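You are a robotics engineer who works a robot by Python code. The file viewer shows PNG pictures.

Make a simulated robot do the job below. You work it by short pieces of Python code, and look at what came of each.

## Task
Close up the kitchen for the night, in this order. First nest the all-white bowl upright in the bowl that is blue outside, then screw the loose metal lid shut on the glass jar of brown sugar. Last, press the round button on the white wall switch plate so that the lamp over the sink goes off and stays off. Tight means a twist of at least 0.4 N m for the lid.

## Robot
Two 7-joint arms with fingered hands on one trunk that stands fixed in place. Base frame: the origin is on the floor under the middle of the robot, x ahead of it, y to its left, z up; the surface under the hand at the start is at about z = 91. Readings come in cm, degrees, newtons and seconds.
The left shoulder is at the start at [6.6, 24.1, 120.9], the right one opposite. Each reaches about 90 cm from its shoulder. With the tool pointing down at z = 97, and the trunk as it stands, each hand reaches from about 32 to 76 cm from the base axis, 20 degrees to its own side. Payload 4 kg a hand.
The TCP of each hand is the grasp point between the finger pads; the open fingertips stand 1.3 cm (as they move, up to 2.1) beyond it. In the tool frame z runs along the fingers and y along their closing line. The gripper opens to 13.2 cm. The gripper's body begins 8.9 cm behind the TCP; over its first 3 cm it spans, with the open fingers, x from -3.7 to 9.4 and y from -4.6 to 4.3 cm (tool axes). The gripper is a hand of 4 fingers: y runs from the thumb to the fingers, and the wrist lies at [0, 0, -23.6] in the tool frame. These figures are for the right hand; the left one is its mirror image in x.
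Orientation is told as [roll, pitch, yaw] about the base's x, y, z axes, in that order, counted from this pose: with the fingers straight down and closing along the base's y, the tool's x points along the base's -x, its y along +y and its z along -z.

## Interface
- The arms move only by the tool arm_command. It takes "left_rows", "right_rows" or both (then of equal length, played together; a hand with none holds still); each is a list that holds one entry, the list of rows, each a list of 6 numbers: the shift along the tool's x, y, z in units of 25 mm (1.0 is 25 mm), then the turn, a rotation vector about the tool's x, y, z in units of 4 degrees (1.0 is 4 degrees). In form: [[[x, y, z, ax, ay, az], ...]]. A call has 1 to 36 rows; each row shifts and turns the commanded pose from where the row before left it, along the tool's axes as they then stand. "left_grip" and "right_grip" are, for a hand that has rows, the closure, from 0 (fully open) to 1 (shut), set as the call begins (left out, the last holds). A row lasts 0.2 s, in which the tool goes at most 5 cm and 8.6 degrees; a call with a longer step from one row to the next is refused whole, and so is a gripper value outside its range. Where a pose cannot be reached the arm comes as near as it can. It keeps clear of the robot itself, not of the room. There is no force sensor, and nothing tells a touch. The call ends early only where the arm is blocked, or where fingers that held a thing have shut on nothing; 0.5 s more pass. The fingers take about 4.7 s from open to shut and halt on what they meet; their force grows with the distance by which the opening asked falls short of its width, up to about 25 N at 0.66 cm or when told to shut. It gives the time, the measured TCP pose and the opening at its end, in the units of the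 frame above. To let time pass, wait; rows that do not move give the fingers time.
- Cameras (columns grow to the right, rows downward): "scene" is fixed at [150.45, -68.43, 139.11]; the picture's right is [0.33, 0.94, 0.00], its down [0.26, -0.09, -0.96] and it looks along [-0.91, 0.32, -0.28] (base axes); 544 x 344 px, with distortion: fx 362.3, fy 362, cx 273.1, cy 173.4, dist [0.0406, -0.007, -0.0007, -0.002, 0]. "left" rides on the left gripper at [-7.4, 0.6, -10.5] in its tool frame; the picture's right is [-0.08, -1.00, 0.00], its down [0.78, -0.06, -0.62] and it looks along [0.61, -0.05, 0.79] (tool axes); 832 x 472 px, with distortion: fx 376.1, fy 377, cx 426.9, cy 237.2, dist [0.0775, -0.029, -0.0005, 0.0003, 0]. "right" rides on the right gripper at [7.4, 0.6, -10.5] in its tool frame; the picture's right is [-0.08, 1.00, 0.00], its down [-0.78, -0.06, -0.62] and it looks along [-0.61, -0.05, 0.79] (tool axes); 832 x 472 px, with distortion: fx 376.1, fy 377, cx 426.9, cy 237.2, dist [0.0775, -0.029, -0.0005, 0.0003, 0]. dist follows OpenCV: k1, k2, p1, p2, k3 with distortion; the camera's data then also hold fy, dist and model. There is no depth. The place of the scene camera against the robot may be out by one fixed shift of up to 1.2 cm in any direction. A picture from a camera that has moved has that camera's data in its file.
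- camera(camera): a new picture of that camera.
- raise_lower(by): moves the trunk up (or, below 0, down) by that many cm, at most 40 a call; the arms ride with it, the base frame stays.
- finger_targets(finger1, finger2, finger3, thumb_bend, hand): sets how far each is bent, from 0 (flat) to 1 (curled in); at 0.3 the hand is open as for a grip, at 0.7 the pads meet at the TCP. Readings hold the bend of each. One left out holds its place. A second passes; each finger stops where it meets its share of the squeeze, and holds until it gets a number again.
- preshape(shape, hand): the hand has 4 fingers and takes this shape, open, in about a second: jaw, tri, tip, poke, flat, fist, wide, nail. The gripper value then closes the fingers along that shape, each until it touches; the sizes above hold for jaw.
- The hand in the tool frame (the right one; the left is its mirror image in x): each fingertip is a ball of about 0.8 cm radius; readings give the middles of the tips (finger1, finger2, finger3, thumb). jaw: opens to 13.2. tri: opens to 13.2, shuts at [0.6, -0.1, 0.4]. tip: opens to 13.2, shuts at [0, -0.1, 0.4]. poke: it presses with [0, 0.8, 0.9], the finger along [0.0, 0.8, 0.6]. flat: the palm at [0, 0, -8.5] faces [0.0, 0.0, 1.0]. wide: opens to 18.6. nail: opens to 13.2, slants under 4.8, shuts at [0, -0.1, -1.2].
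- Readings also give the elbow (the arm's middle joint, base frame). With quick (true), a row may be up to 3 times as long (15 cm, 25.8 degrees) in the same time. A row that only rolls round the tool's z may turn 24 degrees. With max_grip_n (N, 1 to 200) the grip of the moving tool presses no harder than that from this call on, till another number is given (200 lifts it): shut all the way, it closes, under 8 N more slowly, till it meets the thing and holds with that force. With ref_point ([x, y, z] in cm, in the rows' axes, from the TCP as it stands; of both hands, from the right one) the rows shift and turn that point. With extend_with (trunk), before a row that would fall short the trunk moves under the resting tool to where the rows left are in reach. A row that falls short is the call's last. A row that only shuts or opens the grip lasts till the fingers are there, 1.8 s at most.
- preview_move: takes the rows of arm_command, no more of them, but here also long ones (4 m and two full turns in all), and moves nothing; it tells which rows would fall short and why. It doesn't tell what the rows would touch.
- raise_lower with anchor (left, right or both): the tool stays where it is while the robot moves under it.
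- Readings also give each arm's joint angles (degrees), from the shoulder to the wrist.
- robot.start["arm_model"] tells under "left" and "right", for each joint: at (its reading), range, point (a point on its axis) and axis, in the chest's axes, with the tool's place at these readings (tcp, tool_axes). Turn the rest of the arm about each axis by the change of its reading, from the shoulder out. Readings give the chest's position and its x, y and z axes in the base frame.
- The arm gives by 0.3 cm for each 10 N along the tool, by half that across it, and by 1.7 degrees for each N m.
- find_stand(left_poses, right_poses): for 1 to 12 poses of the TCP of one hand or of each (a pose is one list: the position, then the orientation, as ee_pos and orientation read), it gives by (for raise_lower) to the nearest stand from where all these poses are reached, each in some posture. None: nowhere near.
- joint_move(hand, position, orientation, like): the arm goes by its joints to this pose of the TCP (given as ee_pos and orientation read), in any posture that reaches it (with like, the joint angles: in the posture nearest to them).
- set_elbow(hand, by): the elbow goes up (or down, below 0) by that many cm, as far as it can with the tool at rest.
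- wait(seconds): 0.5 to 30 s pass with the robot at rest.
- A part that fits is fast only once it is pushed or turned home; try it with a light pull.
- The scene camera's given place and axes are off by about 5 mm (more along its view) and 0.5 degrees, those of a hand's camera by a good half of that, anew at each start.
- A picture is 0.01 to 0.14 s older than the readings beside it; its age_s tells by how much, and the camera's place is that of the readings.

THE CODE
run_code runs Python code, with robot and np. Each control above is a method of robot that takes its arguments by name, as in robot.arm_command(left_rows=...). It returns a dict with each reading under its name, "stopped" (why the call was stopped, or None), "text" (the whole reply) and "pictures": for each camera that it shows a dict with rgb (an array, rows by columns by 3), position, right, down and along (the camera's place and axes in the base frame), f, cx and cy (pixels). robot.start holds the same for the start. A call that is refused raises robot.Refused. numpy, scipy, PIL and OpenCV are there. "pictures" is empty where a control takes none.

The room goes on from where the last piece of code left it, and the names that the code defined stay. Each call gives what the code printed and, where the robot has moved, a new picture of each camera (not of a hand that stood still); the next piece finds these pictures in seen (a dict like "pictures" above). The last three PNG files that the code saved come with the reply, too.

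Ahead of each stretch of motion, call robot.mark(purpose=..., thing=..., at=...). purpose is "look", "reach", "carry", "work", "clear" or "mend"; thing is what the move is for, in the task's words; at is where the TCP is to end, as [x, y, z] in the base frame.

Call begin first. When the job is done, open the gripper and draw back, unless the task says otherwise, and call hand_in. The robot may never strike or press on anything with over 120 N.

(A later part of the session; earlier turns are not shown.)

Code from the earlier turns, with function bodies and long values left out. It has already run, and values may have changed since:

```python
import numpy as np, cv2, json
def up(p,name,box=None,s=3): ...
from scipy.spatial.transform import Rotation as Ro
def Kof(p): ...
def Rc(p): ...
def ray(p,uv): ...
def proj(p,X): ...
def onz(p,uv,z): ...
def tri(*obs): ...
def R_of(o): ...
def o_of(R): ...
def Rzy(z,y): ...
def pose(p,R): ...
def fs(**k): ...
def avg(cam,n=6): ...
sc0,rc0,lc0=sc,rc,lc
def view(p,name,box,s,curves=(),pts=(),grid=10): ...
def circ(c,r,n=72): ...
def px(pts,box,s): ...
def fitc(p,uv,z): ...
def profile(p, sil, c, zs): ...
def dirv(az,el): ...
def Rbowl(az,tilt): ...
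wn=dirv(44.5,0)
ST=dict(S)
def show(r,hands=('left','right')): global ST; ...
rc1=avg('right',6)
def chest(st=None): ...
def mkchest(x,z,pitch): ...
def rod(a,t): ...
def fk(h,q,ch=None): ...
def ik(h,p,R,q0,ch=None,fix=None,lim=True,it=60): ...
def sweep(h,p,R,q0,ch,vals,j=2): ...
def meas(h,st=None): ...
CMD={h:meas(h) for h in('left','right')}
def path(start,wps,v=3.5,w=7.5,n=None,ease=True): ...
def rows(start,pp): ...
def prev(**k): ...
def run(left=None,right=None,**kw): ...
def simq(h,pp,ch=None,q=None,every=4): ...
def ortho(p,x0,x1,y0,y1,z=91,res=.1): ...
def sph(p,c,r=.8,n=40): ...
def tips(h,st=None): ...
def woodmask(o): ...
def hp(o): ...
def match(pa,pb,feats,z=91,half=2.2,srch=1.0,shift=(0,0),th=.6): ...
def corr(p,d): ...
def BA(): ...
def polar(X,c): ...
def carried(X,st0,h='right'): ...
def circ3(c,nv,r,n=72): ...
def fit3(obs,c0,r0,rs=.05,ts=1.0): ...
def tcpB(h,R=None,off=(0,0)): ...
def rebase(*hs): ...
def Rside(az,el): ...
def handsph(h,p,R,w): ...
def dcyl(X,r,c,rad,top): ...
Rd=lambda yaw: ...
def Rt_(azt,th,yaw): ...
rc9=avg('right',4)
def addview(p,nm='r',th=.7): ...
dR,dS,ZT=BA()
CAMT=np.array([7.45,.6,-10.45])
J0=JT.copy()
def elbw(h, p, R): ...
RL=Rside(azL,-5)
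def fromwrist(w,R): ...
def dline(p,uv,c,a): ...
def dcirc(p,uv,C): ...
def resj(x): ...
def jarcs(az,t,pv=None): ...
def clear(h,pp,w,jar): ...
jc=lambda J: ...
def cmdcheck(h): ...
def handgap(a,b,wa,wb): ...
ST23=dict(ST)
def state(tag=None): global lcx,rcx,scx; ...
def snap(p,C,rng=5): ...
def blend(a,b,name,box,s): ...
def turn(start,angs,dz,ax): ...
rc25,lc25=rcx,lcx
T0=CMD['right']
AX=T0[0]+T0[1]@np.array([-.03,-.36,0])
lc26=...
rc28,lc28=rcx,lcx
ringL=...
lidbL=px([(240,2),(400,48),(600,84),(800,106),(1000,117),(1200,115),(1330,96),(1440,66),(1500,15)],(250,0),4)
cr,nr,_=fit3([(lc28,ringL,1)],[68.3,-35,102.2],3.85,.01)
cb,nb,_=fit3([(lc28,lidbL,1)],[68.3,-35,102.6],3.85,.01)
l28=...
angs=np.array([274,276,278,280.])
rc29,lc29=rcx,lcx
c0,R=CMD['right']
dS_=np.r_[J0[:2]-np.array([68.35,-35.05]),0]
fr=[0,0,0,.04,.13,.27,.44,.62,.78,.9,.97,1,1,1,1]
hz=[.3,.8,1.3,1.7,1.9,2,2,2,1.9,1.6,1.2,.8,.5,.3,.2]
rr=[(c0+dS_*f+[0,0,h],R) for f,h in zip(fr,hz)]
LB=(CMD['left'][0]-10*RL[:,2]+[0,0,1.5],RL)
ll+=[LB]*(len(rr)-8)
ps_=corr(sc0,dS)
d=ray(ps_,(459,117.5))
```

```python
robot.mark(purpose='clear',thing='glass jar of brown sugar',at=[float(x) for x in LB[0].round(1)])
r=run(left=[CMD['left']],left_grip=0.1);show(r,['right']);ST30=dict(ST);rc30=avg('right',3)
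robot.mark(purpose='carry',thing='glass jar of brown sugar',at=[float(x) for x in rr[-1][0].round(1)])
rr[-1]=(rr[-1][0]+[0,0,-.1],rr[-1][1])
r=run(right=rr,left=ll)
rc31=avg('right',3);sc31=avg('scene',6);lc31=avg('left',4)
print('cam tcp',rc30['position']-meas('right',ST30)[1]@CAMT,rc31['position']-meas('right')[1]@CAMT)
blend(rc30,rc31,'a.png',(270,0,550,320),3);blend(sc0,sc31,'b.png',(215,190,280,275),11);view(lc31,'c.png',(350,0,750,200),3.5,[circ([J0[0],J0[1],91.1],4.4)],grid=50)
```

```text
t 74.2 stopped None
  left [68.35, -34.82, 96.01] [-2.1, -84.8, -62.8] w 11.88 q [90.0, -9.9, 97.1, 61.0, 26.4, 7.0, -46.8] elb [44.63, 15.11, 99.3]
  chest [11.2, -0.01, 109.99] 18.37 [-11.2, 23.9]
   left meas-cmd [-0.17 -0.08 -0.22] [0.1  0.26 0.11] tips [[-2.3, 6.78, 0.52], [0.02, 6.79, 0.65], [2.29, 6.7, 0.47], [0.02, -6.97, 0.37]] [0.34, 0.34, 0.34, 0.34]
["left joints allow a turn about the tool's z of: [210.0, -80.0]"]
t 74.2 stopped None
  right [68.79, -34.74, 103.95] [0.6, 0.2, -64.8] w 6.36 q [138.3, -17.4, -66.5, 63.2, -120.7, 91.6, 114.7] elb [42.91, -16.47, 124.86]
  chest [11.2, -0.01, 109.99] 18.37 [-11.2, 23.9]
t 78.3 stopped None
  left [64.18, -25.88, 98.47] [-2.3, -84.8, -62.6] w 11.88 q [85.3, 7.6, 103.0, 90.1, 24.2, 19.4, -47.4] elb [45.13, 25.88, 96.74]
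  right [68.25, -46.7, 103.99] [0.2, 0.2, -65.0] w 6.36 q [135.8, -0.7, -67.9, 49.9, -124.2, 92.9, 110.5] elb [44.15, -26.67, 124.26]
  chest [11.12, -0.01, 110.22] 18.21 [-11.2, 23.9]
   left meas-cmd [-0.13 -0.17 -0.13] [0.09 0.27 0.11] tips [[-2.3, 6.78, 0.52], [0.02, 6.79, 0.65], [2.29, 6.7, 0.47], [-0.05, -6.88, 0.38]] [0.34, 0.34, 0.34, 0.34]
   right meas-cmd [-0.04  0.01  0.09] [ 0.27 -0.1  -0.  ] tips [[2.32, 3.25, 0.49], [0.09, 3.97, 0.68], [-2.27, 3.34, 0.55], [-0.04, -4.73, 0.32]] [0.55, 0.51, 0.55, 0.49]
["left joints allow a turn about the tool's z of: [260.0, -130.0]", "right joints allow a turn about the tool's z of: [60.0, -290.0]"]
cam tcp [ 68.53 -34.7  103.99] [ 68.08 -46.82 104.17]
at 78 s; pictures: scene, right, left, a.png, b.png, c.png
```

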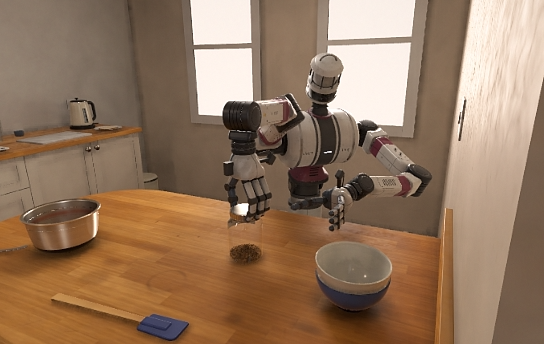

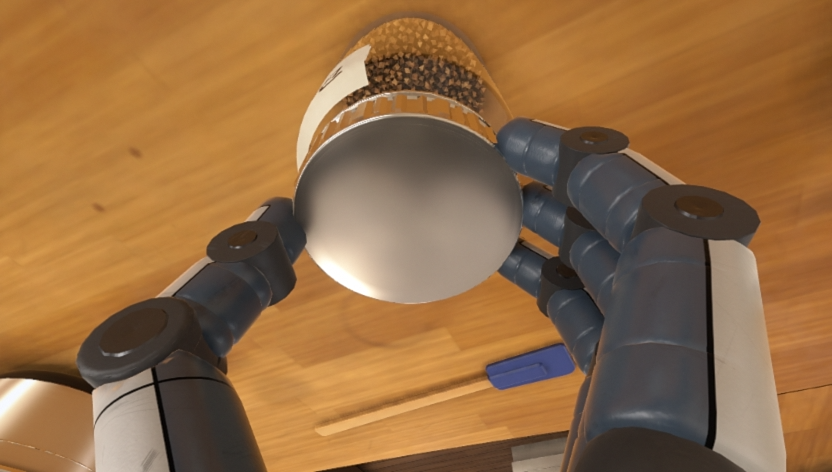

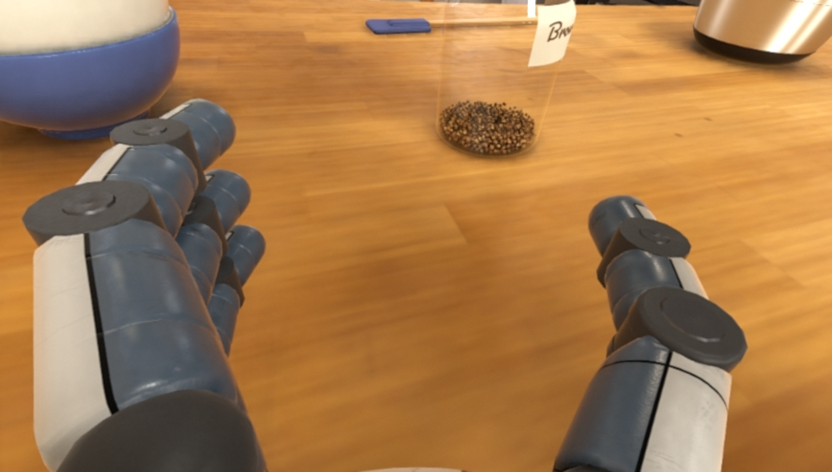

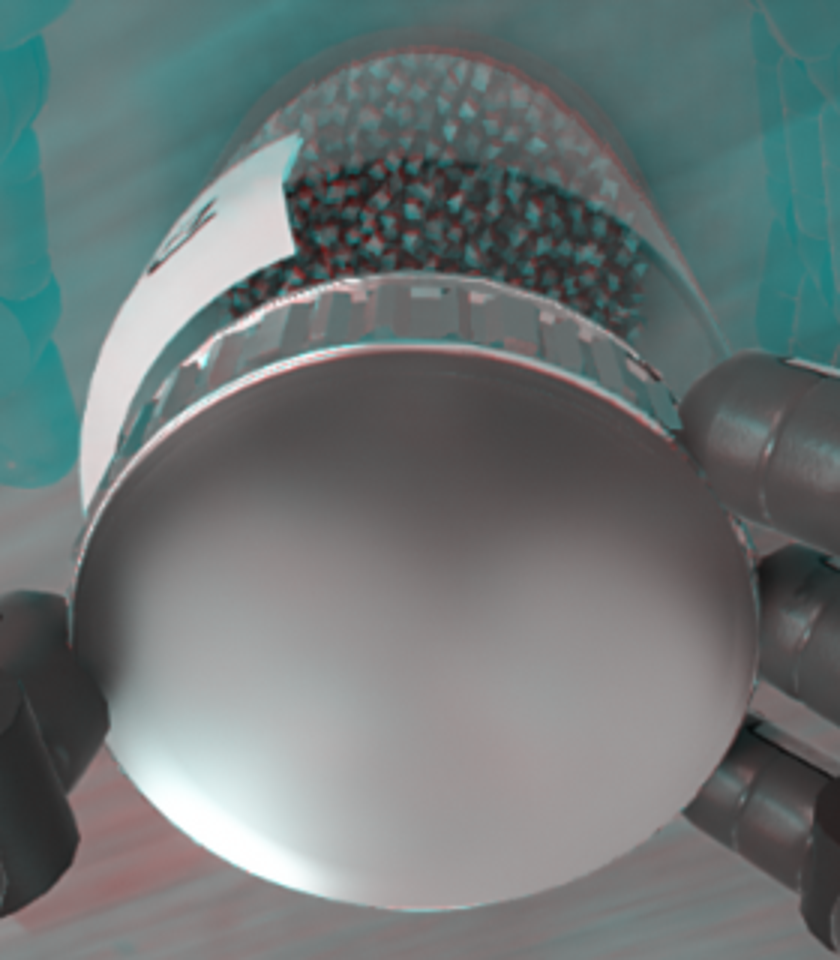

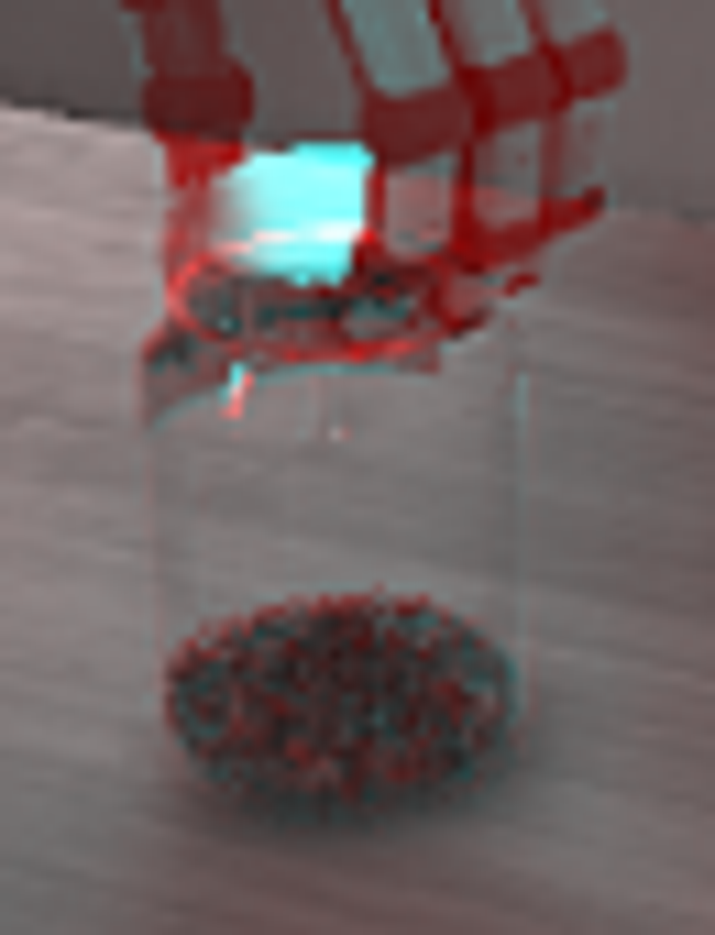

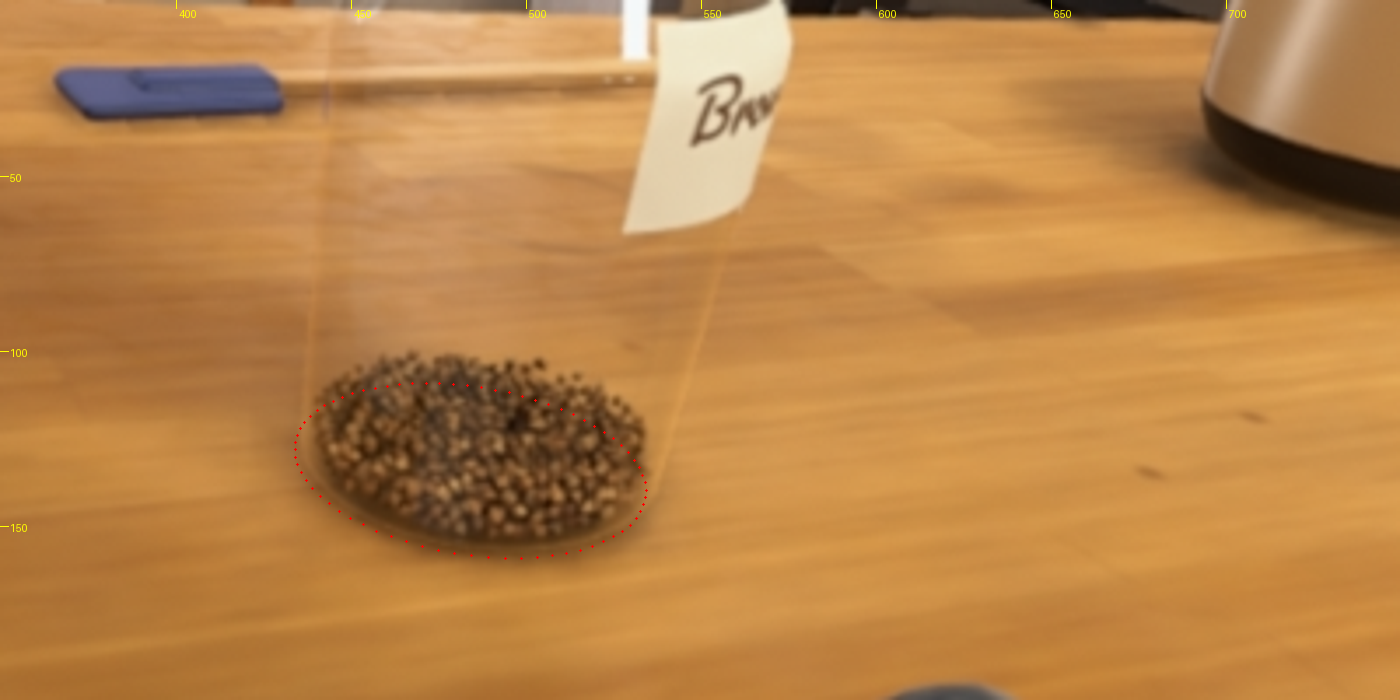

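```python
CR=np.array([[-0.0777,0.997,-0.0011],[-0.7840,-0.0618,-0.6177],[-0.6158,-0.048,0.7864]])
def vcam(p,R):
    q=dict(rc31);q['position']=p+R@CAMT;q['right'],q['down'],q['along']=CR@R.T;return q
def Rpt(az,el,roll): # roll: 0 camera on top, 90 left, 180 below
    return Rt_(az,90+el,az-180+roll)
cands=np.array([ps_['position']+t*d for t in(70,80,90,100,110,120,130)])
c0,R=CMD['right']
for az,el,roll,P in((50,-5,170,[71,-19,123]),(55,-5,140,[71,-19,123]),(60,-5,110,[70,-19,123])):
    V=(np.array(P,float),Rpt(az,el,roll));print(az,roll,proj(vcam(*V),cands).round(0).tolist())
    pp=[(c0+[-.1,.3,.8],R),(c0+[-.5,1.2,2.4],Rt_(60,3,-63))]
    pp+=path(pp[-1],[([67.5,-41,109.5],Rt_(55,17,-50)),([69,-30,115],Rt_(55,50,-65+.6*(az-180+roll+65))),V],v=3.5,w=8)
    print(len(pp),prev(right=pp)['text'].split('\n')[0]);o=clear('right',pp,10.4,J0);q=simq('right',pp,every=6)
    for X in cands[[1,3,4,5]]:
        Rp=Rpt(44.5,0,roll);p2=path(V,[(X-8*wn,Rp),(X,Rp)],n=10,ease=False)
        print('  ->',X,prev(right=pp+p2)['text'].split('\n')[0]);simq('right',p2,q=q,every=20)
```

```text
104.7] [ 136.   -1.  -68.   50. -124.   93.  111.] e 0.00 elb [ 44. -26. 125.] wr [ 68. -46. 128.]
   6 [ 67.7 -37.7 111.3] [ 153.   -7.  -57.   72. -114.   89.   77.] e 0.00 elb [ 39. -23. 133.] wr [ 61. -46. 132.]
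   12 [ 69.2 -28.9 115.7] [ 163.   -5.  -43.   85. -100.   86.   33.] e 0.00 elb [ 35. -23. 136.] wr [ 58. -44. 130.]
   18 [ 70.8 -19.8 122.4] [170.  -7. -31.  99. -72.  83. -16.] e 0.00 elb [ 32. -21. 138.] wr [ 56. -38. 125.]
   19 [ 71. -19. 123.] [170.  -7. -30.  99. -70.  84. -20.] e 0.00 elb [ 32. -21. 138.] wr [ 56. -37. 125.]
  -> [ 95.77 -10.86 128.79] right hand would fall short: row 29, 30 (row 29: the arm is stretched; short by 1.8 cm and 0.0 degrees; the last pose is in reach with the trunk moved by -10.0 cm; with extend_with the robot looks for a place from which the rows are in reach)
   0 [ 74.1 -18.9 124.3] [167.  -7. -29.  92. -68.  81. -16.] e 0.00 elb [ 33. -22. 137.] wr [ 59. -37. 126.]
   9 [ 95.8 -10.9 128.8] [125.   1. -22.   3. -82.  48.  29.] e 2.87 elb [ 46. -24. 121.] wr [ 77. -26. 128.]
  -> [ 82.13   3.55 126.27] right hand would fall short: row 22, 23, 24, 25, 26, 27 (row 22: the arm would meet the robot's body; short by 1.0 cm and 0.0 degrees; another posture of the arm reaches the last pose; with extend_with the robot looks for a place from which the rows are in reach)
   0 [ 71.2 -16.2 123.8] [170. -13. -30. 101. -64.  84. -18.] e 0.00 elb [ 31. -18. 138.] wr [ 56. -34. 126.]
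   9 [ 82.1   3.6 126.3] [162. -23. -12.  75. -48.  52. -13.] e 0.00 elb [ 34. -11. 133.] wr [ 65. -13. 126.]
  -> [ 75.31  10.76 125.01] right hand would fall short: row 22, 23, 24, 25, 26, 27, 28 (row 22: the arm would meet the robot's body; short by 3.6 cm and 1.0 degrees; another posture of the arm reaches the last pose; with extend_with the robot looks for a place from which the rows are in reach)
   0 [ 70.5 -15.2 123.4] [170. -16. -31. 103. -62.  86. -18.] e 0.00 elb [ 31. -16. 138.] wr [ 55. -33. 125.]
   9 [ 75.3  10.8 125. ] [170. -23.   5.  87. -40.  48. -29.] e 1.20 elb [ 31. -10. 136.] wr [ 60.  -6. 124.]
  -> [ 68.49  17.96 123.75] right hand would fall short: row 21, 22, 23, 24, 25, 26, 27, 28, 29, 30 (row 21: the arm would meet the robot's body; short by 2.2 cm and 0.0 degrees; another posture of the arm reaches the last pose; with extend_with the robot looks for a place from which the rows are in reach)
   0 [ 68.3 -14.4 123.2] [169. -23. -36. 109. -57.  92. -16.] e 0.00 elb [ 31. -13. 137.] wr [ 53. -32. 125.]
   9 [ 68.5  18.  123.7] [165.  -1.  46.  97.  -7.  31. -97.] e 0.00 elb [ 34. -21. 137.] wr [ 52.   1. 124.]
55 140 [[318.0, 301.0], [370.0, 235.0], [430.0, 158.0], [502.0, 65.0], [593.0, -53.0], [705.0, -196.0], [792.0, -298.0]]
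18 every row is in reach
clear jar,bowl,table,wall [ 1.29 15.46 12.25 21.86] [ 0  0  0 17]
   0 [ 68.2 -46.4 104.7] [ 136.   -1.  -68.   50. -124.   93.  111.] e 0.00 elb [ 44. -26. 125.] wr [ 68. -46. 128.]
   6 [ 67.7 -37.5 111.3] [ 153.   -6.  -57.   71. -113.   90.   80.] e 0.00 elb [ 39. -23. 133.] wr [ 61. -46. 132.]
   12 [ 69.5 -26.9 117. ] [164.  -6. -42.  88. -93.  86.  42.] e 0.00 elb [ 34. -23. 137.] wr [ 57. -43. 129.]
   17 [ 71. -19. 123.] [168.  -4. -29.  95. -74.  87.  11.] e 0.00 elb [ 33. -23. 138.] wr [ 57. -38. 125.]
  -> [ 95.77 -10.86 128.79] right hand would fall short: row 27, 28 (row 27: the arm is stretched; short by 1.7 cm and 0.0 degrees; the last pose is in reach with the trunk moved by -10.0 cm; with extend_with the robot looks for a place from which the rows are in reach)
   0 [ 74.1 -18.9 124.3] [165.  -4. -28.  88. -72.  84.  15.] e 0.00 elb [ 34. -23. 137.] wr [ 60. -38. 126.]
   9 [ 95.8 -10.9 128.8] [125.   1. -21.   3. -83.  48.  59.] e 2.88 elb [ 46. -24. 121.] wr [ 77. -26. 128.]
  -> [ 82.13   3.55 126.27] right hand would fall short: row 21, 22, 23, 24, 25 (row 21: the arm would meet the robot's body; short by 1.2 cm and 1.0 degrees; another posture of the arm reaches the last pose; with extend_with the robot looks for a place from which the rows are in reach)
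   0 [ 71.2 -16.2 123.8] [170.  -8. -27.  97. -70.  84.  11.] e 0.00 elb [ 32. -21. 138.] wr [ 57. -35. 126.]
   9 [ 82.1   3.6 126.3] [162. -23. -12.  75. -48.  52.  17.] e 0.00 elb [ 34. -11. 133.] wr [ 65. -13. 126.]
  -> [ 75.31  10.76 125.01] right hand would fall short: row 20, 21, 22, 23, 24, 25, 26 (row 20: the arm would meet the robot's body; short by 1.4 cm and 1.0 degrees; another posture of the arm reaches the last pose; with extend_with the robot looks for a place from which the rows are in reach)
   0 [ 70.5 -15.2 123.4] [170. -10. -27. 100. -68.  85.  11.] e 0.00 elb [ 31. -19. 138.] wr [ 57. -34. 125.]
   9 [ 75.3  10.8 125. ] [170. -23.   5.  87. -40.  48.   1.] e 1.20 elb [ 31. -10. 136.] wr [ 60.  -6. 124.]
  -> [ 68.49  17.96 123.75] right hand would fall short: row 20, 21, 22, 23, 24, 25, 26, 27, 28 (row 20: the arm would meet the robot's body; short by 5.3 cm and 1.0 degrees; another posture of the arm reaches the last pose; with extend_with the robot looks for a place from which the rows are in reach)
   0 [ 68.3 -14.4 123.2] [170. -17. -33. 105. -63.  92.  12.] e 0.01 elb [ 31. -15. 138.] wr [ 54. -33. 125.]
   9 [ 68.5  18.  123.7] [165.  -1.  46.  97.  -7.  31. -67.] e 0.00 elb [ 34. -21. 137.] wr [ 52.   1. 124.]
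60 110 [[433.0, 342.0], [448.0, 264.0], [467.0, 172.0], [490.0, 57.0], [520.0, -93.0], [557.0, -278.0], [574.0, -390.0]]
16 every row is in reach
clear jar,bowl,table,wall [ 1.29 15.46 12.25 22.49] [ 0  0  0 15]
   0 [ 68.2 -46.4 104.7] [ 136.   -1.  -68.   50. -124.   93.  111.] e 0.00 elb [ 44. -26. 125.] wr [ 68. -46. 128.]
   6 [ 67.9 -37.  111.6] [ 153.   -5.  -57.   71. -112.   91.   83.] e 0.00 elb [ 39. -23. 133.] wr [ 61. -46. 132.]
   12 [ 69.6 -24.  119. ] [165.  -5. -38.  89. -87.  89.  54.] e 0.00 elb [ 34. -23. 137.] wr [ 57. -42. 127.]
   15 [ 70. -19. 123.] [166.  -3. -30.  92. -76.  92.  42.] e 0.00 elb [ 33. -24. 137.] wr [ 58. -39. 125.]
  -> [ 95.77 -10.86 128.79] right hand would fall short: row 25, 26 (row 25: the arm is stretched; short by 1.4 cm and 0.0 degrees; the last pose is in reach with the trunk moved by -10.0 cm; with extend_with the robot looks for a place from which the rows are in reach)
   0 [ 73.2 -18.9 124.3] [164.  -3. -29.  86. -74.  88.  46.] e 0.00 elb [ 35. -24. 136.] wr [ 61. -39. 126.]
   9 [ 95.8 -10.9 128.8] [126.   1. -22.   4. -82.  48.  89.] e 2.88 elb [ 46. -24. 121.] wr [ 77. -26. 128.]
  -> [ 82.13   3.55 126.27] right hand would fall short: row 20, 21, 22, 23 (row 20: the arm would meet the robot's body; short by 1.9 cm and 2.0 degrees; another posture of the arm reaches the last pose; with extend_with the robot looks for a place from which the rows are in reach)
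   0 [ 70.4 -16.2 123.8] [168.  -7. -28.  95. -72.  88.  42.] e 0.00 elb [ 32. -21. 138.] wr [ 58. -36. 126.]
   9 [ 82.1   3.6 126.3] [162. -23. -12.  75. -48.  52.  47.] e 0.00 elb [ 34. -11. 133.] wr [ 65. -13. 126.]
  -> [ 75.31  10.76 125.01] right hand would fall short: row 19, 20, 21, 22, 23, 24 (row 19: the arm would meet the robot's body; short by 3.3 cm and 2.0 degrees; another posture of the arm reaches the last pose; with extend_with the robot looks for a place from which the rows are in reach)
   0 [ 69.9 -15.2 123.4] [169.  -8. -27.  97. -72.  88.  41.] e 0.00 elb [ 32. -21. 138.] wr [ 57. -35. 125.]
   9 [ 75.3  10.8 125. ] [170. -23.   5.  87. -40.  48.  31.] e 1.20 elb [ 31. -10. 136.] wr [ 60.  -6. 124.]
  -> [ 68.49  17.96 123.75] right hand would fall short: row 18, 19, 20, 21, 22, 23, 24, 25, 26 (row 18: the arm would meet the robot's body; short by 3.8 cm and 2.0 degrees; another posture of the arm reaches the last pose; with extend_with the robot looks for a place from which the rows are in reach)
   0 [ 67.6 -14.3 123.2] [170. -13. -31. 103. -68.  93.  40.] e 0.00 elb [ 31. -18. 138.] wr [ 55. -34. 125.]
   9 [ 68.5  18.  123.7] [162.   1.  49.  97.  -4.  31. -44.] e 0.00 elb [ 35. -23. 136.] wr [ 52.   1. 124.]
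at 78 s; pictures: scene
```

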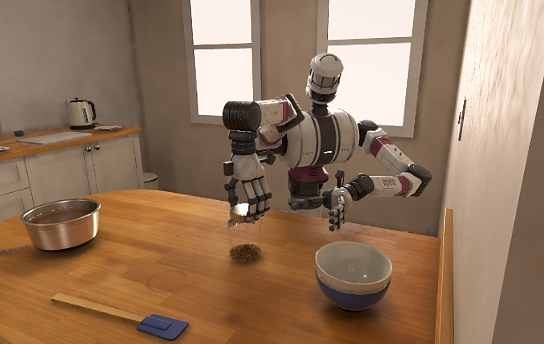

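```python
for az,el,roll,Wr in((50,-3,165,[62,-29,122]),(50,-8,165,[62,-27,123]),(52,-15,165,[63,-27,124])):
    V=fromwrist(Wr,Rpt(az,el,roll));print(V[0],V[0]@wn,proj(vcam(*V),cands).round(0).tolist())
    pp=[(c0+[-.1,.3,.8],R),(c0+[-.5,1.2,2.4],Rt_(60,3,-63))]
    pp+=path(pp[-1],[fromwrist([65,-44,131],Rt_(55,17,-50)),fromwrist([63.5,-37,128],Rt_(53,50,-65+.6*(az-180+roll+65))),V],v=3.5,w=8)
    print(len(pp),prev(right=pp)['text'].split('\n')[0]);o=clear('right',pp,10.4,J0);q=simq('right',pp,every=30)
    for X in cands[[2,3,4,5]]:
        Rp=Rpt(44.5,3,roll);p2=path(V,[(X-6*wn,Rp),(X,Rp)],n=14,ease=False)
        print('  ->',X,prev(right=pp+p2)['text'].split('\n')[0][:170])
```

```text
[ 77.15 -10.95 120.76] 47.354315385200124 [[190.0, 318.0], [293.0, 268.0], [405.0, 213.0], [531.0, 150.0], [683.0, 74.0], [861.0, -15.0], [992.0, -76.0]]
20 every row is in reach
clear jar,bowl,table,wall [ 1.29 13.05 12.25 11.86] [ 0 12  0 19]
   0 [ 68.2 -46.4 104.7] [ 136.   -1.  -68.   50. -124.   93.  111.] e 0.00 elb [ 44. -26. 125.] wr [ 68. -46. 128.]
   19 [ 77.1 -10.9 120.8] [161. -15. -26.  91. -57.  78. -13.] e 0.00 elb [ 36. -16. 135.] wr [ 62. -29. 122.]
  -> [ 88.95  -3.65 127.53] every row is in reach
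  -> [ 82.13   3.55 126.27] every row is in reach
  -> [ 75.31  10.76 125.01] every row is in reach
  -> [ 68.49  17.96 123.75] every row is in reach
[ 77.02  -9.1  119.72] 48.55971178682179 [[176.0, 358.0], [283.0, 308.0], [397.0, 255.0], [524.0, 195.0], [674.0, 124.0], [851.0, 41.0], [1003.0, -31.0]]
19 every row is in reach
clear jar,bowl,table,wall [ 1.29 13.03 12.25 10.79] [ 0 11  0 18]
   0 [ 68.2 -46.4 104.7] [ 136.   -1.  -68.   50. -124.   93.  111.] e 0.00 elb [ 44. -26. 125.] wr [ 68. -46. 128.]
   18 [ 77.   -9.1 119.7] [161. -18. -26.  90. -59.  76. -10.] e 0.00 elb [ 35. -15. 134.] wr [ 62. -27. 123.]
  -> [ 88.95  -3.65 127.53] every row is in reach
  -> [ 82.13   3.55 126.27] every row is in reach
  -> [ 75.31  10.76 125.01] every row is in reach
  -> [ 68.49  17.96 123.75] every row is in reach
[ 77.03  -9.04 117.89] 48.611056008461624 [[175.0, 409.0], [288.0, 356.0], [404.0, 301.0], [529.0, 244.0], [670.0, 180.0], [831.0, 108.0], [984.0, 35.0]]
19 every row is in reach
clear jar,bowl,table,wall [ 1.29 12.98 12.25 10.74] [ 0 12  0 18]
   0 [ 68.2 -46.4 104.7] [ 136.   -1.  -68.   50. -124.   93.  111.] e 0.00 elb [ 44. -26. 125.] wr [ 68. -46. 128.]
   18 [ 77.   -9.  117.9] [160. -18. -28.  87. -67.  75.  -5.] e 0.00 elb [ 35. -15. 134.] wr [ 63. -27. 124.]
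  -> [ 88.95  -3.65 127.53] every row is in reach
  -> [ 82.13   3.55 126.27] every row is in reach
  -> [ 75.31  10.76 125.01] every row is in reach
  -> [ 68.49  17.96 123.75] every row is in reach
at 78 s; pictures: scene
```

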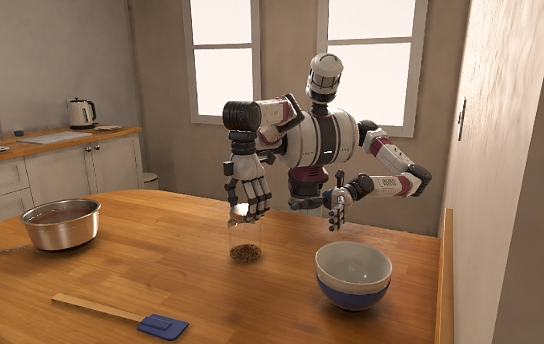

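```python
c0,R=CMD['right'];c1=c0+[0,0,-.18];xo=dirv(115,0)
V=fromwrist([62,-29.5,122.5],Rpt(51,-1,168))
ex=[(c1+[0,0,.7],R),(c1+.4*xo+[0,0,2.1],R),(c1+1.4*xo+[0,0,3.6],R)]
pp=ex+path(ex[-1],[(c1+3.5*xo+[.8,.6,5.6],Rt_(55,7,-60)),fromwrist([63.5,-42.5,132.5],Rt_(55,20,-45)),fromwrist([63,-36.5,128.5],Rt_(53,50,-3)),V],v=3.5,w=8)
print(len(pp),prev(right=pp)['text'].split('\n')[0]);o=clear('right',pp,10.8,J0)
print([round(float(dcyl(*handsph('right',p,R_,10.8),[67.92,-46.87],3.95,104.4)),1) for p,R_ in pp])
print([round(float(handgap(meas('left'),b,11.8,10.8)),1) for b in pp])
for X in cands[[2,3,4,5]]:
    Rp=Rpt(44.5,3,168);p2=path(V,[(X-6*wn,Rp),(X,Rp)],n=12,ease=False)
    print('  ->',X,prev(right=pp+p2)['text'].split('\n')[0][:170])
a=np.array(rows(CMD['right'],pp));print(np.linalg.norm(a[:,:3],axis=1).max()*2.5,np.linalg.norm(a[:,3:],axis=1).max()*4)
```

```text
22 every row is in reach
clear jar,bowl,table,wall [ 1.39 13.57 11.97 12.03] [ 0 14  0 21]
[1.1, 1.4, 2.4, 3.0, 3.4, 3.5, 4.1, 5.2, 6.6, 7.9, 9.6, 11.5, 13.5, 15.2, 17.1, 18.4, 19.2, 19.0, 18.7, 18.4, 18.2, 18.1]
[17.1, 17.0, 16.5, 15.9, 14.4, 12.7, 11.5, 11.1, 11.1, 11.3, 9.6, 8.3, 7.9, 8.1, 8.9, 7.7, 6.6, 5.9, 5.6, 5.8, 6.4, 6.8]
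  -> [ 88.95  -3.65 127.53] every row is in reach
  -> [ 82.13   3.55 126.27] every row is in reach
  -> [ 75.31  10.76 125.01] every row is in reach
  -> [ 68.49  17.96 123.75] every row is in reach
2.837104664842695 7.640631766534592
at 78 s; pictures: scene
```

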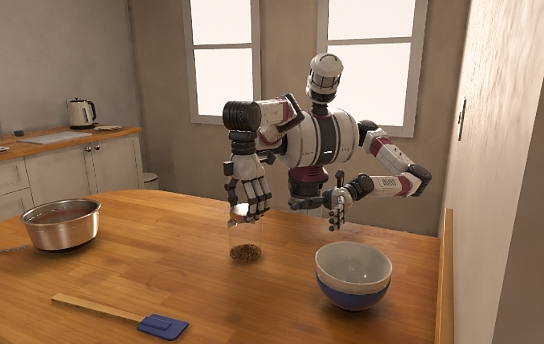

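```python
robot.mark(purpose='clear',thing='metal lid',at=[float(x) for x in ex[-1][0].round(1)])
r=run(right=[(c1,R)],right_grip=0.17)
if ST['right_grip_width']<10.2: r=run(right=[(c1,R)])
rc32=avg('right',2)
if ST['right_grip_width']>=10.2:
    robot.mark(purpose='reach',thing='round button on the white wall switch plate',at=[float(x) for x in V[0].round(1)])
    r=run(right=pp)
    rc33=avg('right',5);sc33=avg('scene',6);lc33=avg('left',3);ST33=dict(ST)
    view(corr(rc33,dR),'a.png',(0,0,832,472),2,[cands],grid=50);view(sc33,'b.png',(200,60,480,330),4,grid=20)
```

```text
t 79.0 stopped None
  right [68.27, -46.7, 103.53] [-0.1, 0.3, -65.0] w 6.87 q [135.6, -0.9, -67.8, 50.2, -124.2, 92.7, 110.5] elb [44.09, -26.4, 124.21]
  chest [11.14, 0.05, 110.1] 18.28 [-11.2, 23.9]
   right meas-cmd [-0.02  0.01 -0.19] [0.23 0.22 0.  ] tips [[2.35, 3.5, 0.58], [-0.07, 4.21, 0.6], [-2.33, 3.55, 0.54], [-0.06, -5.12, 0.26]] [0.54, 0.49, 0.53, 0.47]
["right joints allow a turn about the tool's z of: [60.0, -290.0]"]
t 79.8 stopped None
  right [68.27, -46.68, 103.56] [0.0, 0.3, -65.0] w 10.86 q [135.5, -0.9, -67.8, 50.1, -124.2, 92.6, 110.5] elb [44.09, -26.4, 124.21]
  chest [11.11, 0.06, 110.13] 18.23 [-11.2, 23.9]
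   right meas-cmd [-0.02  0.03 -0.16] [ 0.27  0.13 -0.  ] tips [[2.29, 6.32, 0.47], [0.0, 6.37, 0.52], [-2.29, 6.15, 0.47], [-0.01, -6.43, 0.32]] [0.37, 0.37, 0.37, 0.37]
["right joints allow a turn about the tool's z of: [60.0, -290.0]"]
t 84.8 stopped None
  right [77.11, -11.16, 122.17] [86.4, -78.1, -36.0] w 10.89 q [160.3, -15.2, -26.9, 89.8, -54.9, 80.5, -15.1] elb [35.32, -16.62, 134.26]
  chest [11.14, -0.0, 110.27] 18.06 [-11.2, 23.9]
   right meas-cmd [0.26 0.   0.08] [ 0.12 -0.26 -0.52] tips [[2.29, 6.32, 0.47], [0.0, 6.37, 0.52], [-2.29, 6.15, 0.47], [-0.02, -6.45, 0.25]] [0.37, 0.37, 0.37, 0.37]
["right joints allow a turn about the tool's z of: [200.0, -10.0]"]
at 85 s; pictures: scene, right, a.png, b.png
```

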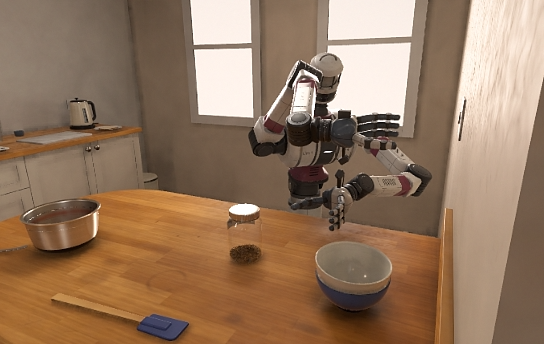

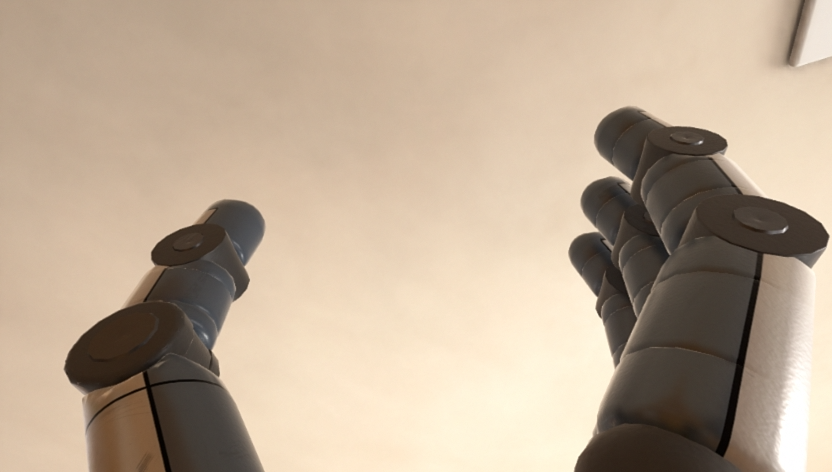

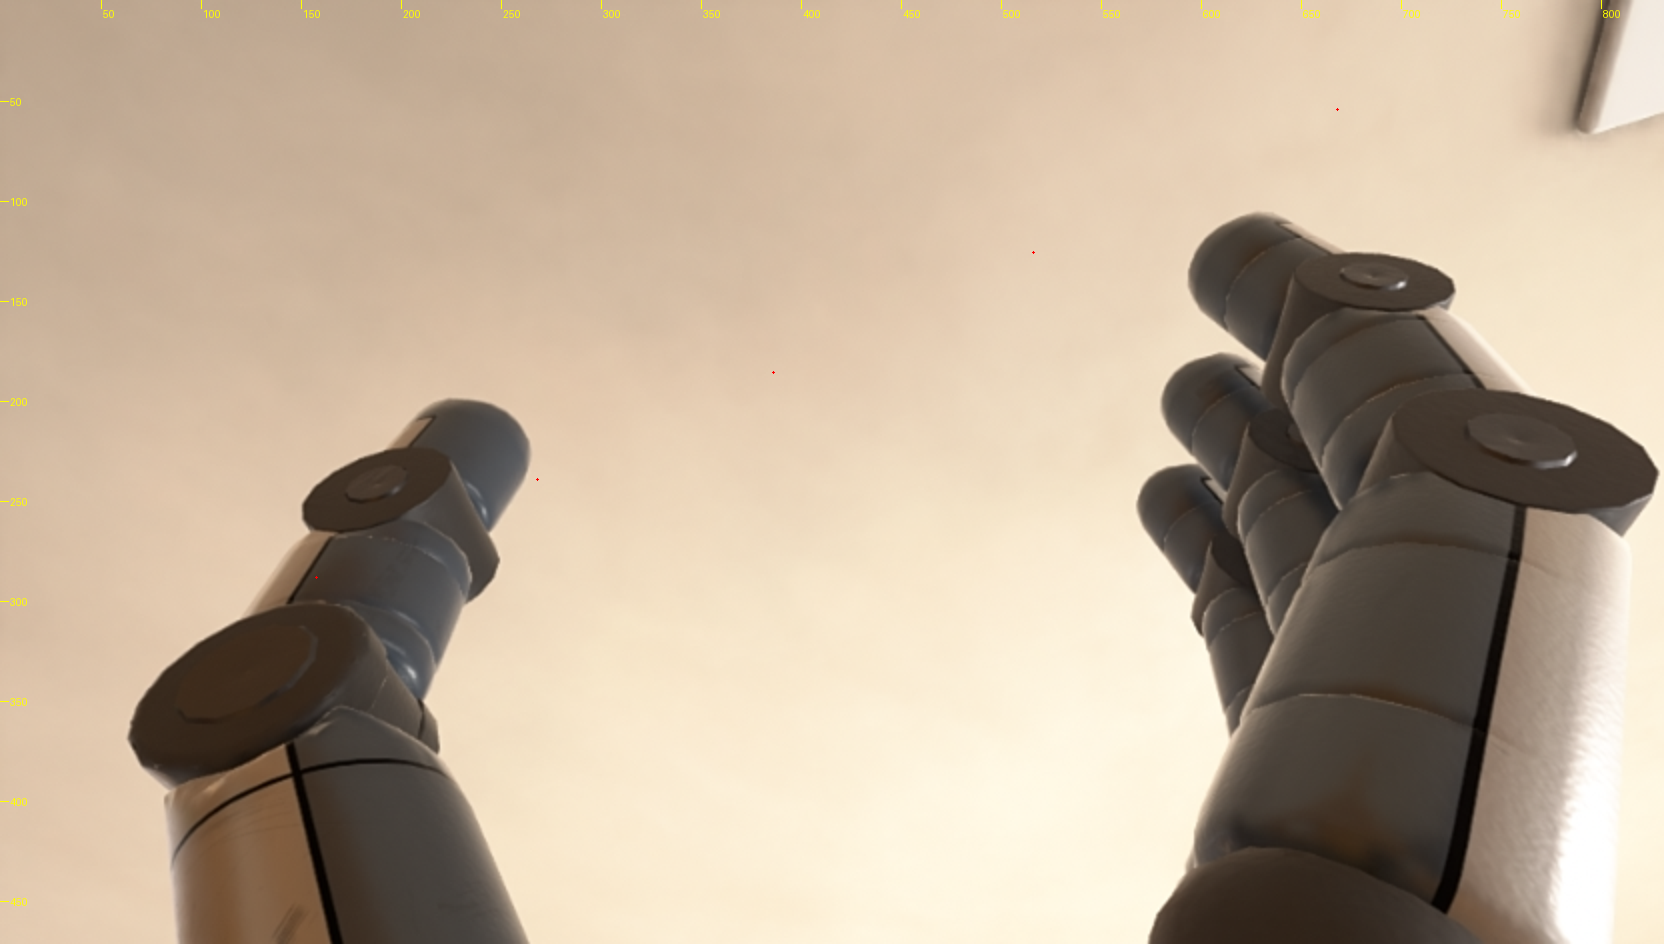

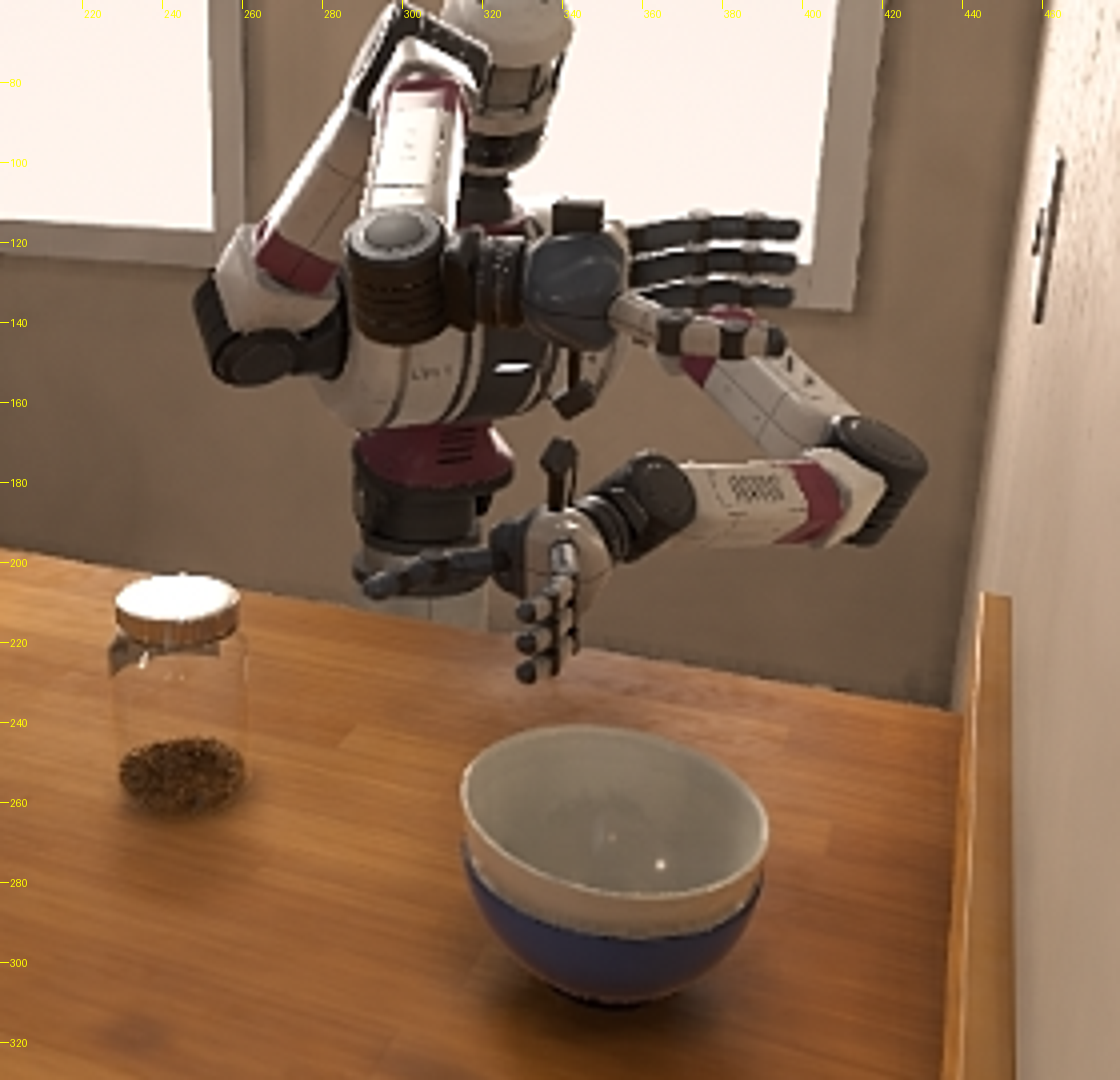

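```python
Xc,e=tri((corr(rc33,dR),(797,66)),(corr(sc0,dS),(464,99)));print(Xc,e,Xc@wn)
ud=dirv(134.5,0)
tb=((Xc+4*ud-ps_['position'])@ud)/(d@ud);BT=ps_['position']+tb*d;print(tb,BT,BT@wn)
robot.mark(purpose='reach',thing='round button on the white wall switch plate',at=[float(x) for x in (BT-3*wn).round(1)])
r=robot.preshape(shape='poke',hand='right');show(r,['right']);print(r['text'])
rc34=avg('right',3);sc34=avg('scene',6)
view(corr(rc34,dR),'a.png',(0,0,832,472),2,[sph(rc34,t) for t in tips('right')],grid=50);view(corr(sc34,dS),'b.png',(320,90,420,170),11,[sph(sc34,t) for t in tips('right')],grid=20)
```

```text
[ 69.41  17.88 129.03] [0.06, 0.06] 62.033378740061266
123.32752723051728 [ 66.22  20.36 123.33] 61.50396693545858
t 86.4 stopped None
  right [77.1, -11.16, 122.14] [86.4, -77.9, -35.8] w 0.0 q [160.3, -15.2, -26.9, 89.8, -54.9, 80.5, -15.0] elb [35.32, -16.62, 134.26]
  chest [11.14, 0.01, 110.26] 18.06 [-11.2, 23.9]
t: 86.4
left_ee_pos: [64.16, -25.86, 98.44]
left_orientation: [-2.2, -84.8, -62.8]
left_grip_width: 11.88
left_shape: jaw
left_bend: [0.34, 0.34, 0.34, 0.34]
left_fingertips: [[-2.3, 6.78, 0.52], [0.02, 6.79, 0.65], [2.29, 6.7, 0.47], [-0.05, -6.88, 0.38]]
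left_joint angles: [85.2, 7.6, 102.9, 90.0, 24.2, 19.2, -47.4]
left_elbow: [44.65, 25.9, 96.8]
right_ee_pos: [77.1, -11.16, 122.14]
right_orientation: [86.4, -77.9, -35.8]
right_grip_width: 0.0
right_shape: poke
right_bend: [0.81, 0.77, 0.81, 0.87]
right_fingertips: [[2.27, 0.91, -3.18], [-0.01, 1.28, -2.79], [-2.26, 1.02, -3.14], [0.02, 0.22, 0.24]]
right_joint angles: [160.3, -15.2, -26.9, 89.8, -54.9, 80.5, -15.0]
right_elbow: [35.32, -16.62, 134.26]
trunk travel left (down, up): [-11.2, 23.9]
chest position: [11.14, 0.01, 110.26]
chest axes: [[0.9507, 0.0, -0.31], [0.0, 1.0, 0.0], [0.31, 0.0, 0.9507]]
at 86 s; pictures: scene, right, a.png, b.png
```

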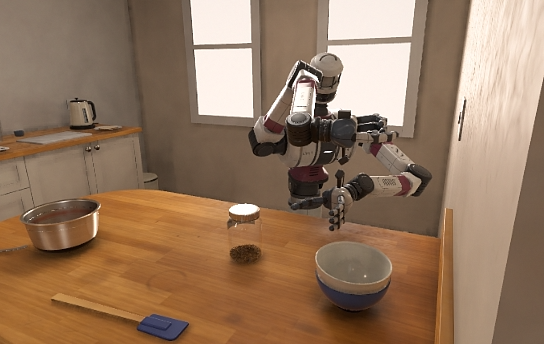

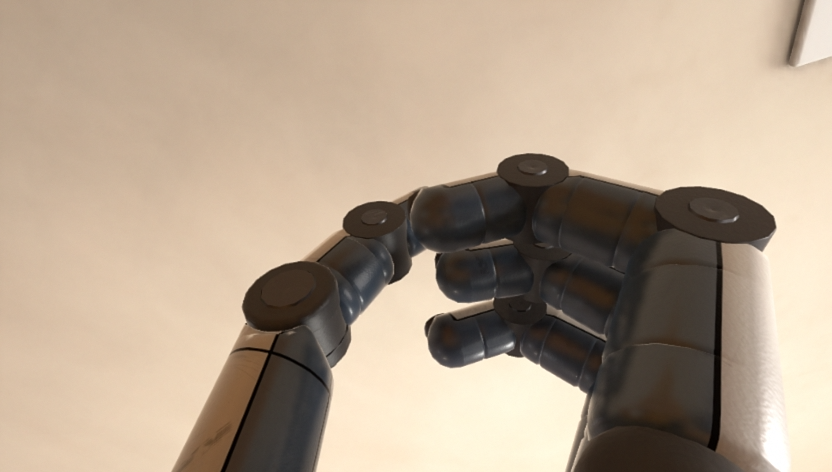

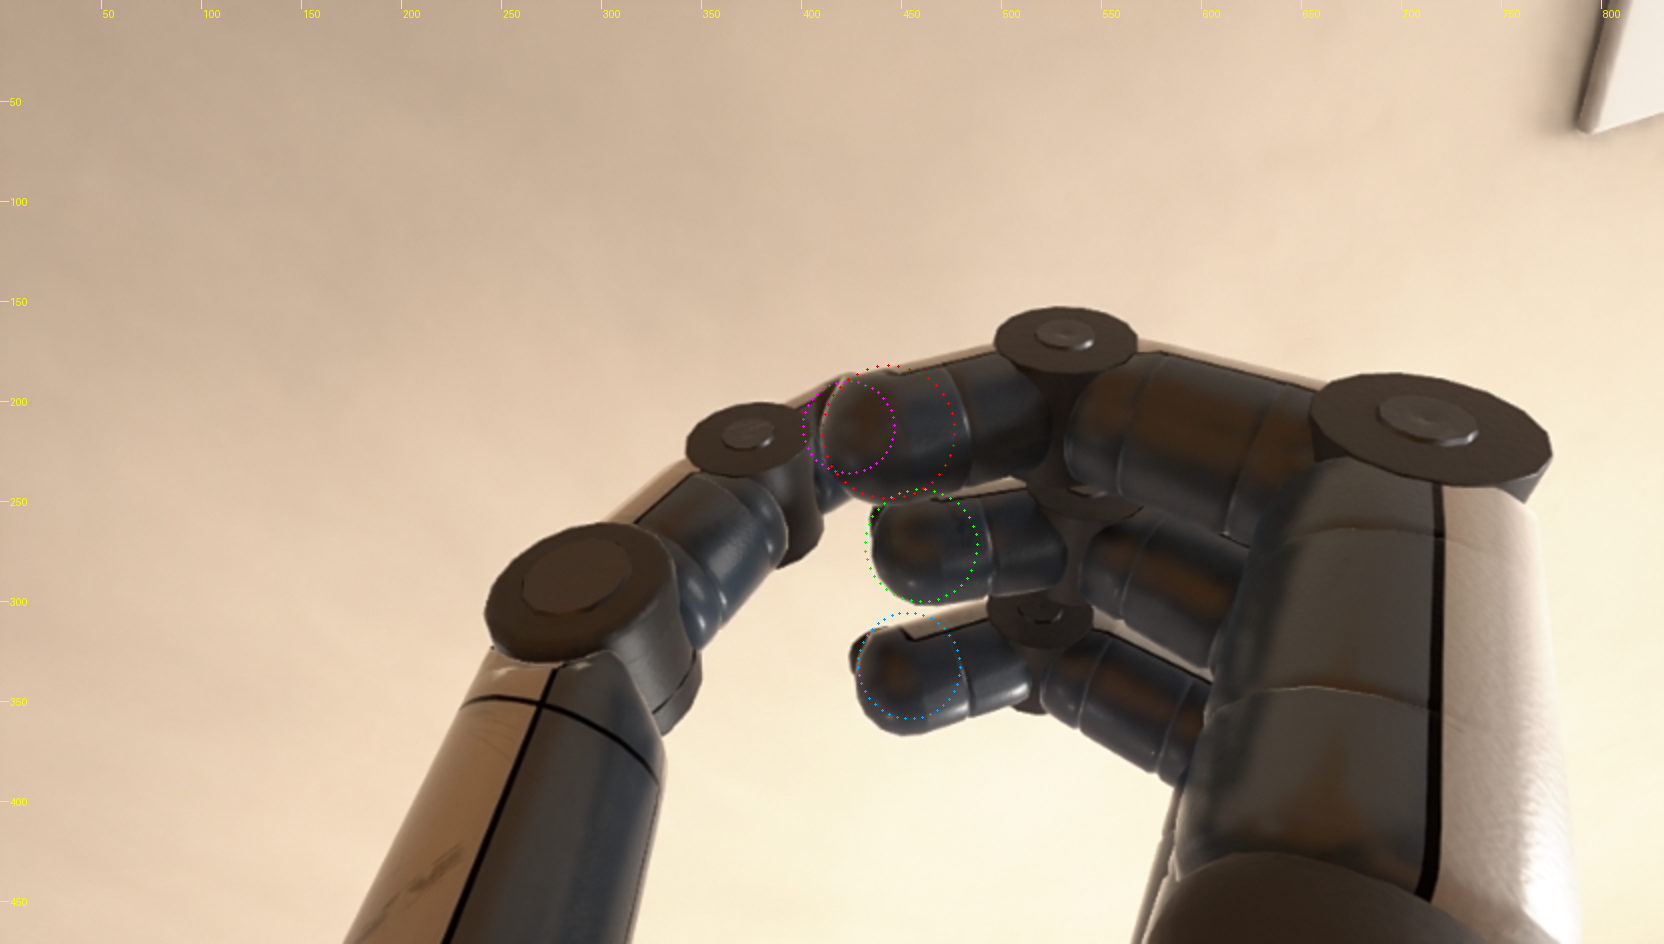

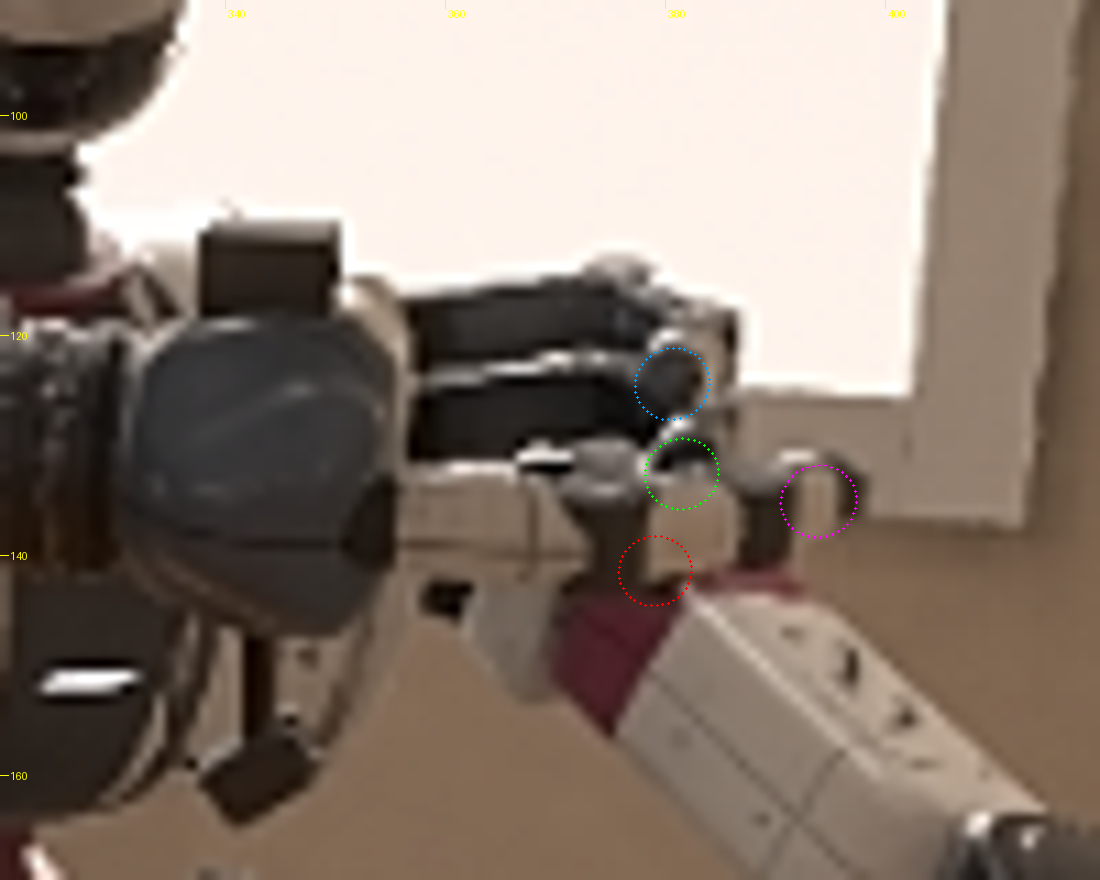

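```python
TH=np.array([0,.22,.24])
def press_pose(Xb,gap,R): return (Xb-(gap+.9)*wn-R@TH,R)
for az,g1,g2 in((44.5,8,7),(44.5,7,6),(40,7,6),(48,7,6)):
    RP=Rpt(az,0,172)
    pp=path(CMD['right'],[press_pose(BT-16*ud,g1,Rpt(47,0,170)),press_pose(BT,g2,RP)],v=3.2)
    p2=[press_pose(BT,g,RP) for g in(4,2,0,-1,3,8)]
    print(az,g1,g2,len(pp),prev(right=pp+p2)['text'].split('\n')[0][:200])
q=simq('right',pp+p2,every=3);print([round(float(handgap(meas('left'),b,11.8,2)),1) for b in pp])
```

```text
44.5 8 7 11 every row is in reach
44.5 7 6 11 every row is in reach
40 7 6 11 every row is in reach
48 7 6 11 every row is in reach
   0 [ 76.5  -9.6 122.3] [162. -17. -26.  92. -54.  80. -15.] e 0.00 elb [ 35. -15. 135.] wr [ 62. -28. 123.]
   3 [ 73.6  -0.6 123.2] [170. -23. -13.  99. -47.  70. -22.] e 0.62 elb [ 31. -11. 136.] wr [ 59. -19. 123.]
   6 [ 69.1   7.2 123.3] [170. -23.  -1.  99. -41.  69. -33.] e 4.15 elb [ 31. -11. 136.] wr [ 58. -12. 120.]
   9 [ 62.6  14.2 123.3] [170. -23.  16. 104. -28.  72. -53.] e 7.32 elb [ 30. -10. 136.] wr [ 53.  -4. 115.]
   12 [ 64.2  18.  123.3] [ 166.    3.   49.  105.   -8.   34. -101.] e 0.00 elb [ 33. -23. 138.] wr [ 48.   0. 123.]
   15 [ 63.4  17.3 123.3] [ 167.    4.   49.  107.   -8.   35. -101.] e 0.00 elb [ 32. -24. 138.] wr [ 48.  -0. 123.]
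   16 [ 59.9  13.8 123.3] [ 170.   11.   50.  117.   -5.   37. -106.] e 0.00 elb [ 31. -28. 139.] wr [ 44.  -4. 123.]
[6.6, 6.6, 7.4, 8.8, 9.6, 10.1, 10.0, 10.2, 10.9, 12.0, 12.7]
at 86 s; pictures: scene
```

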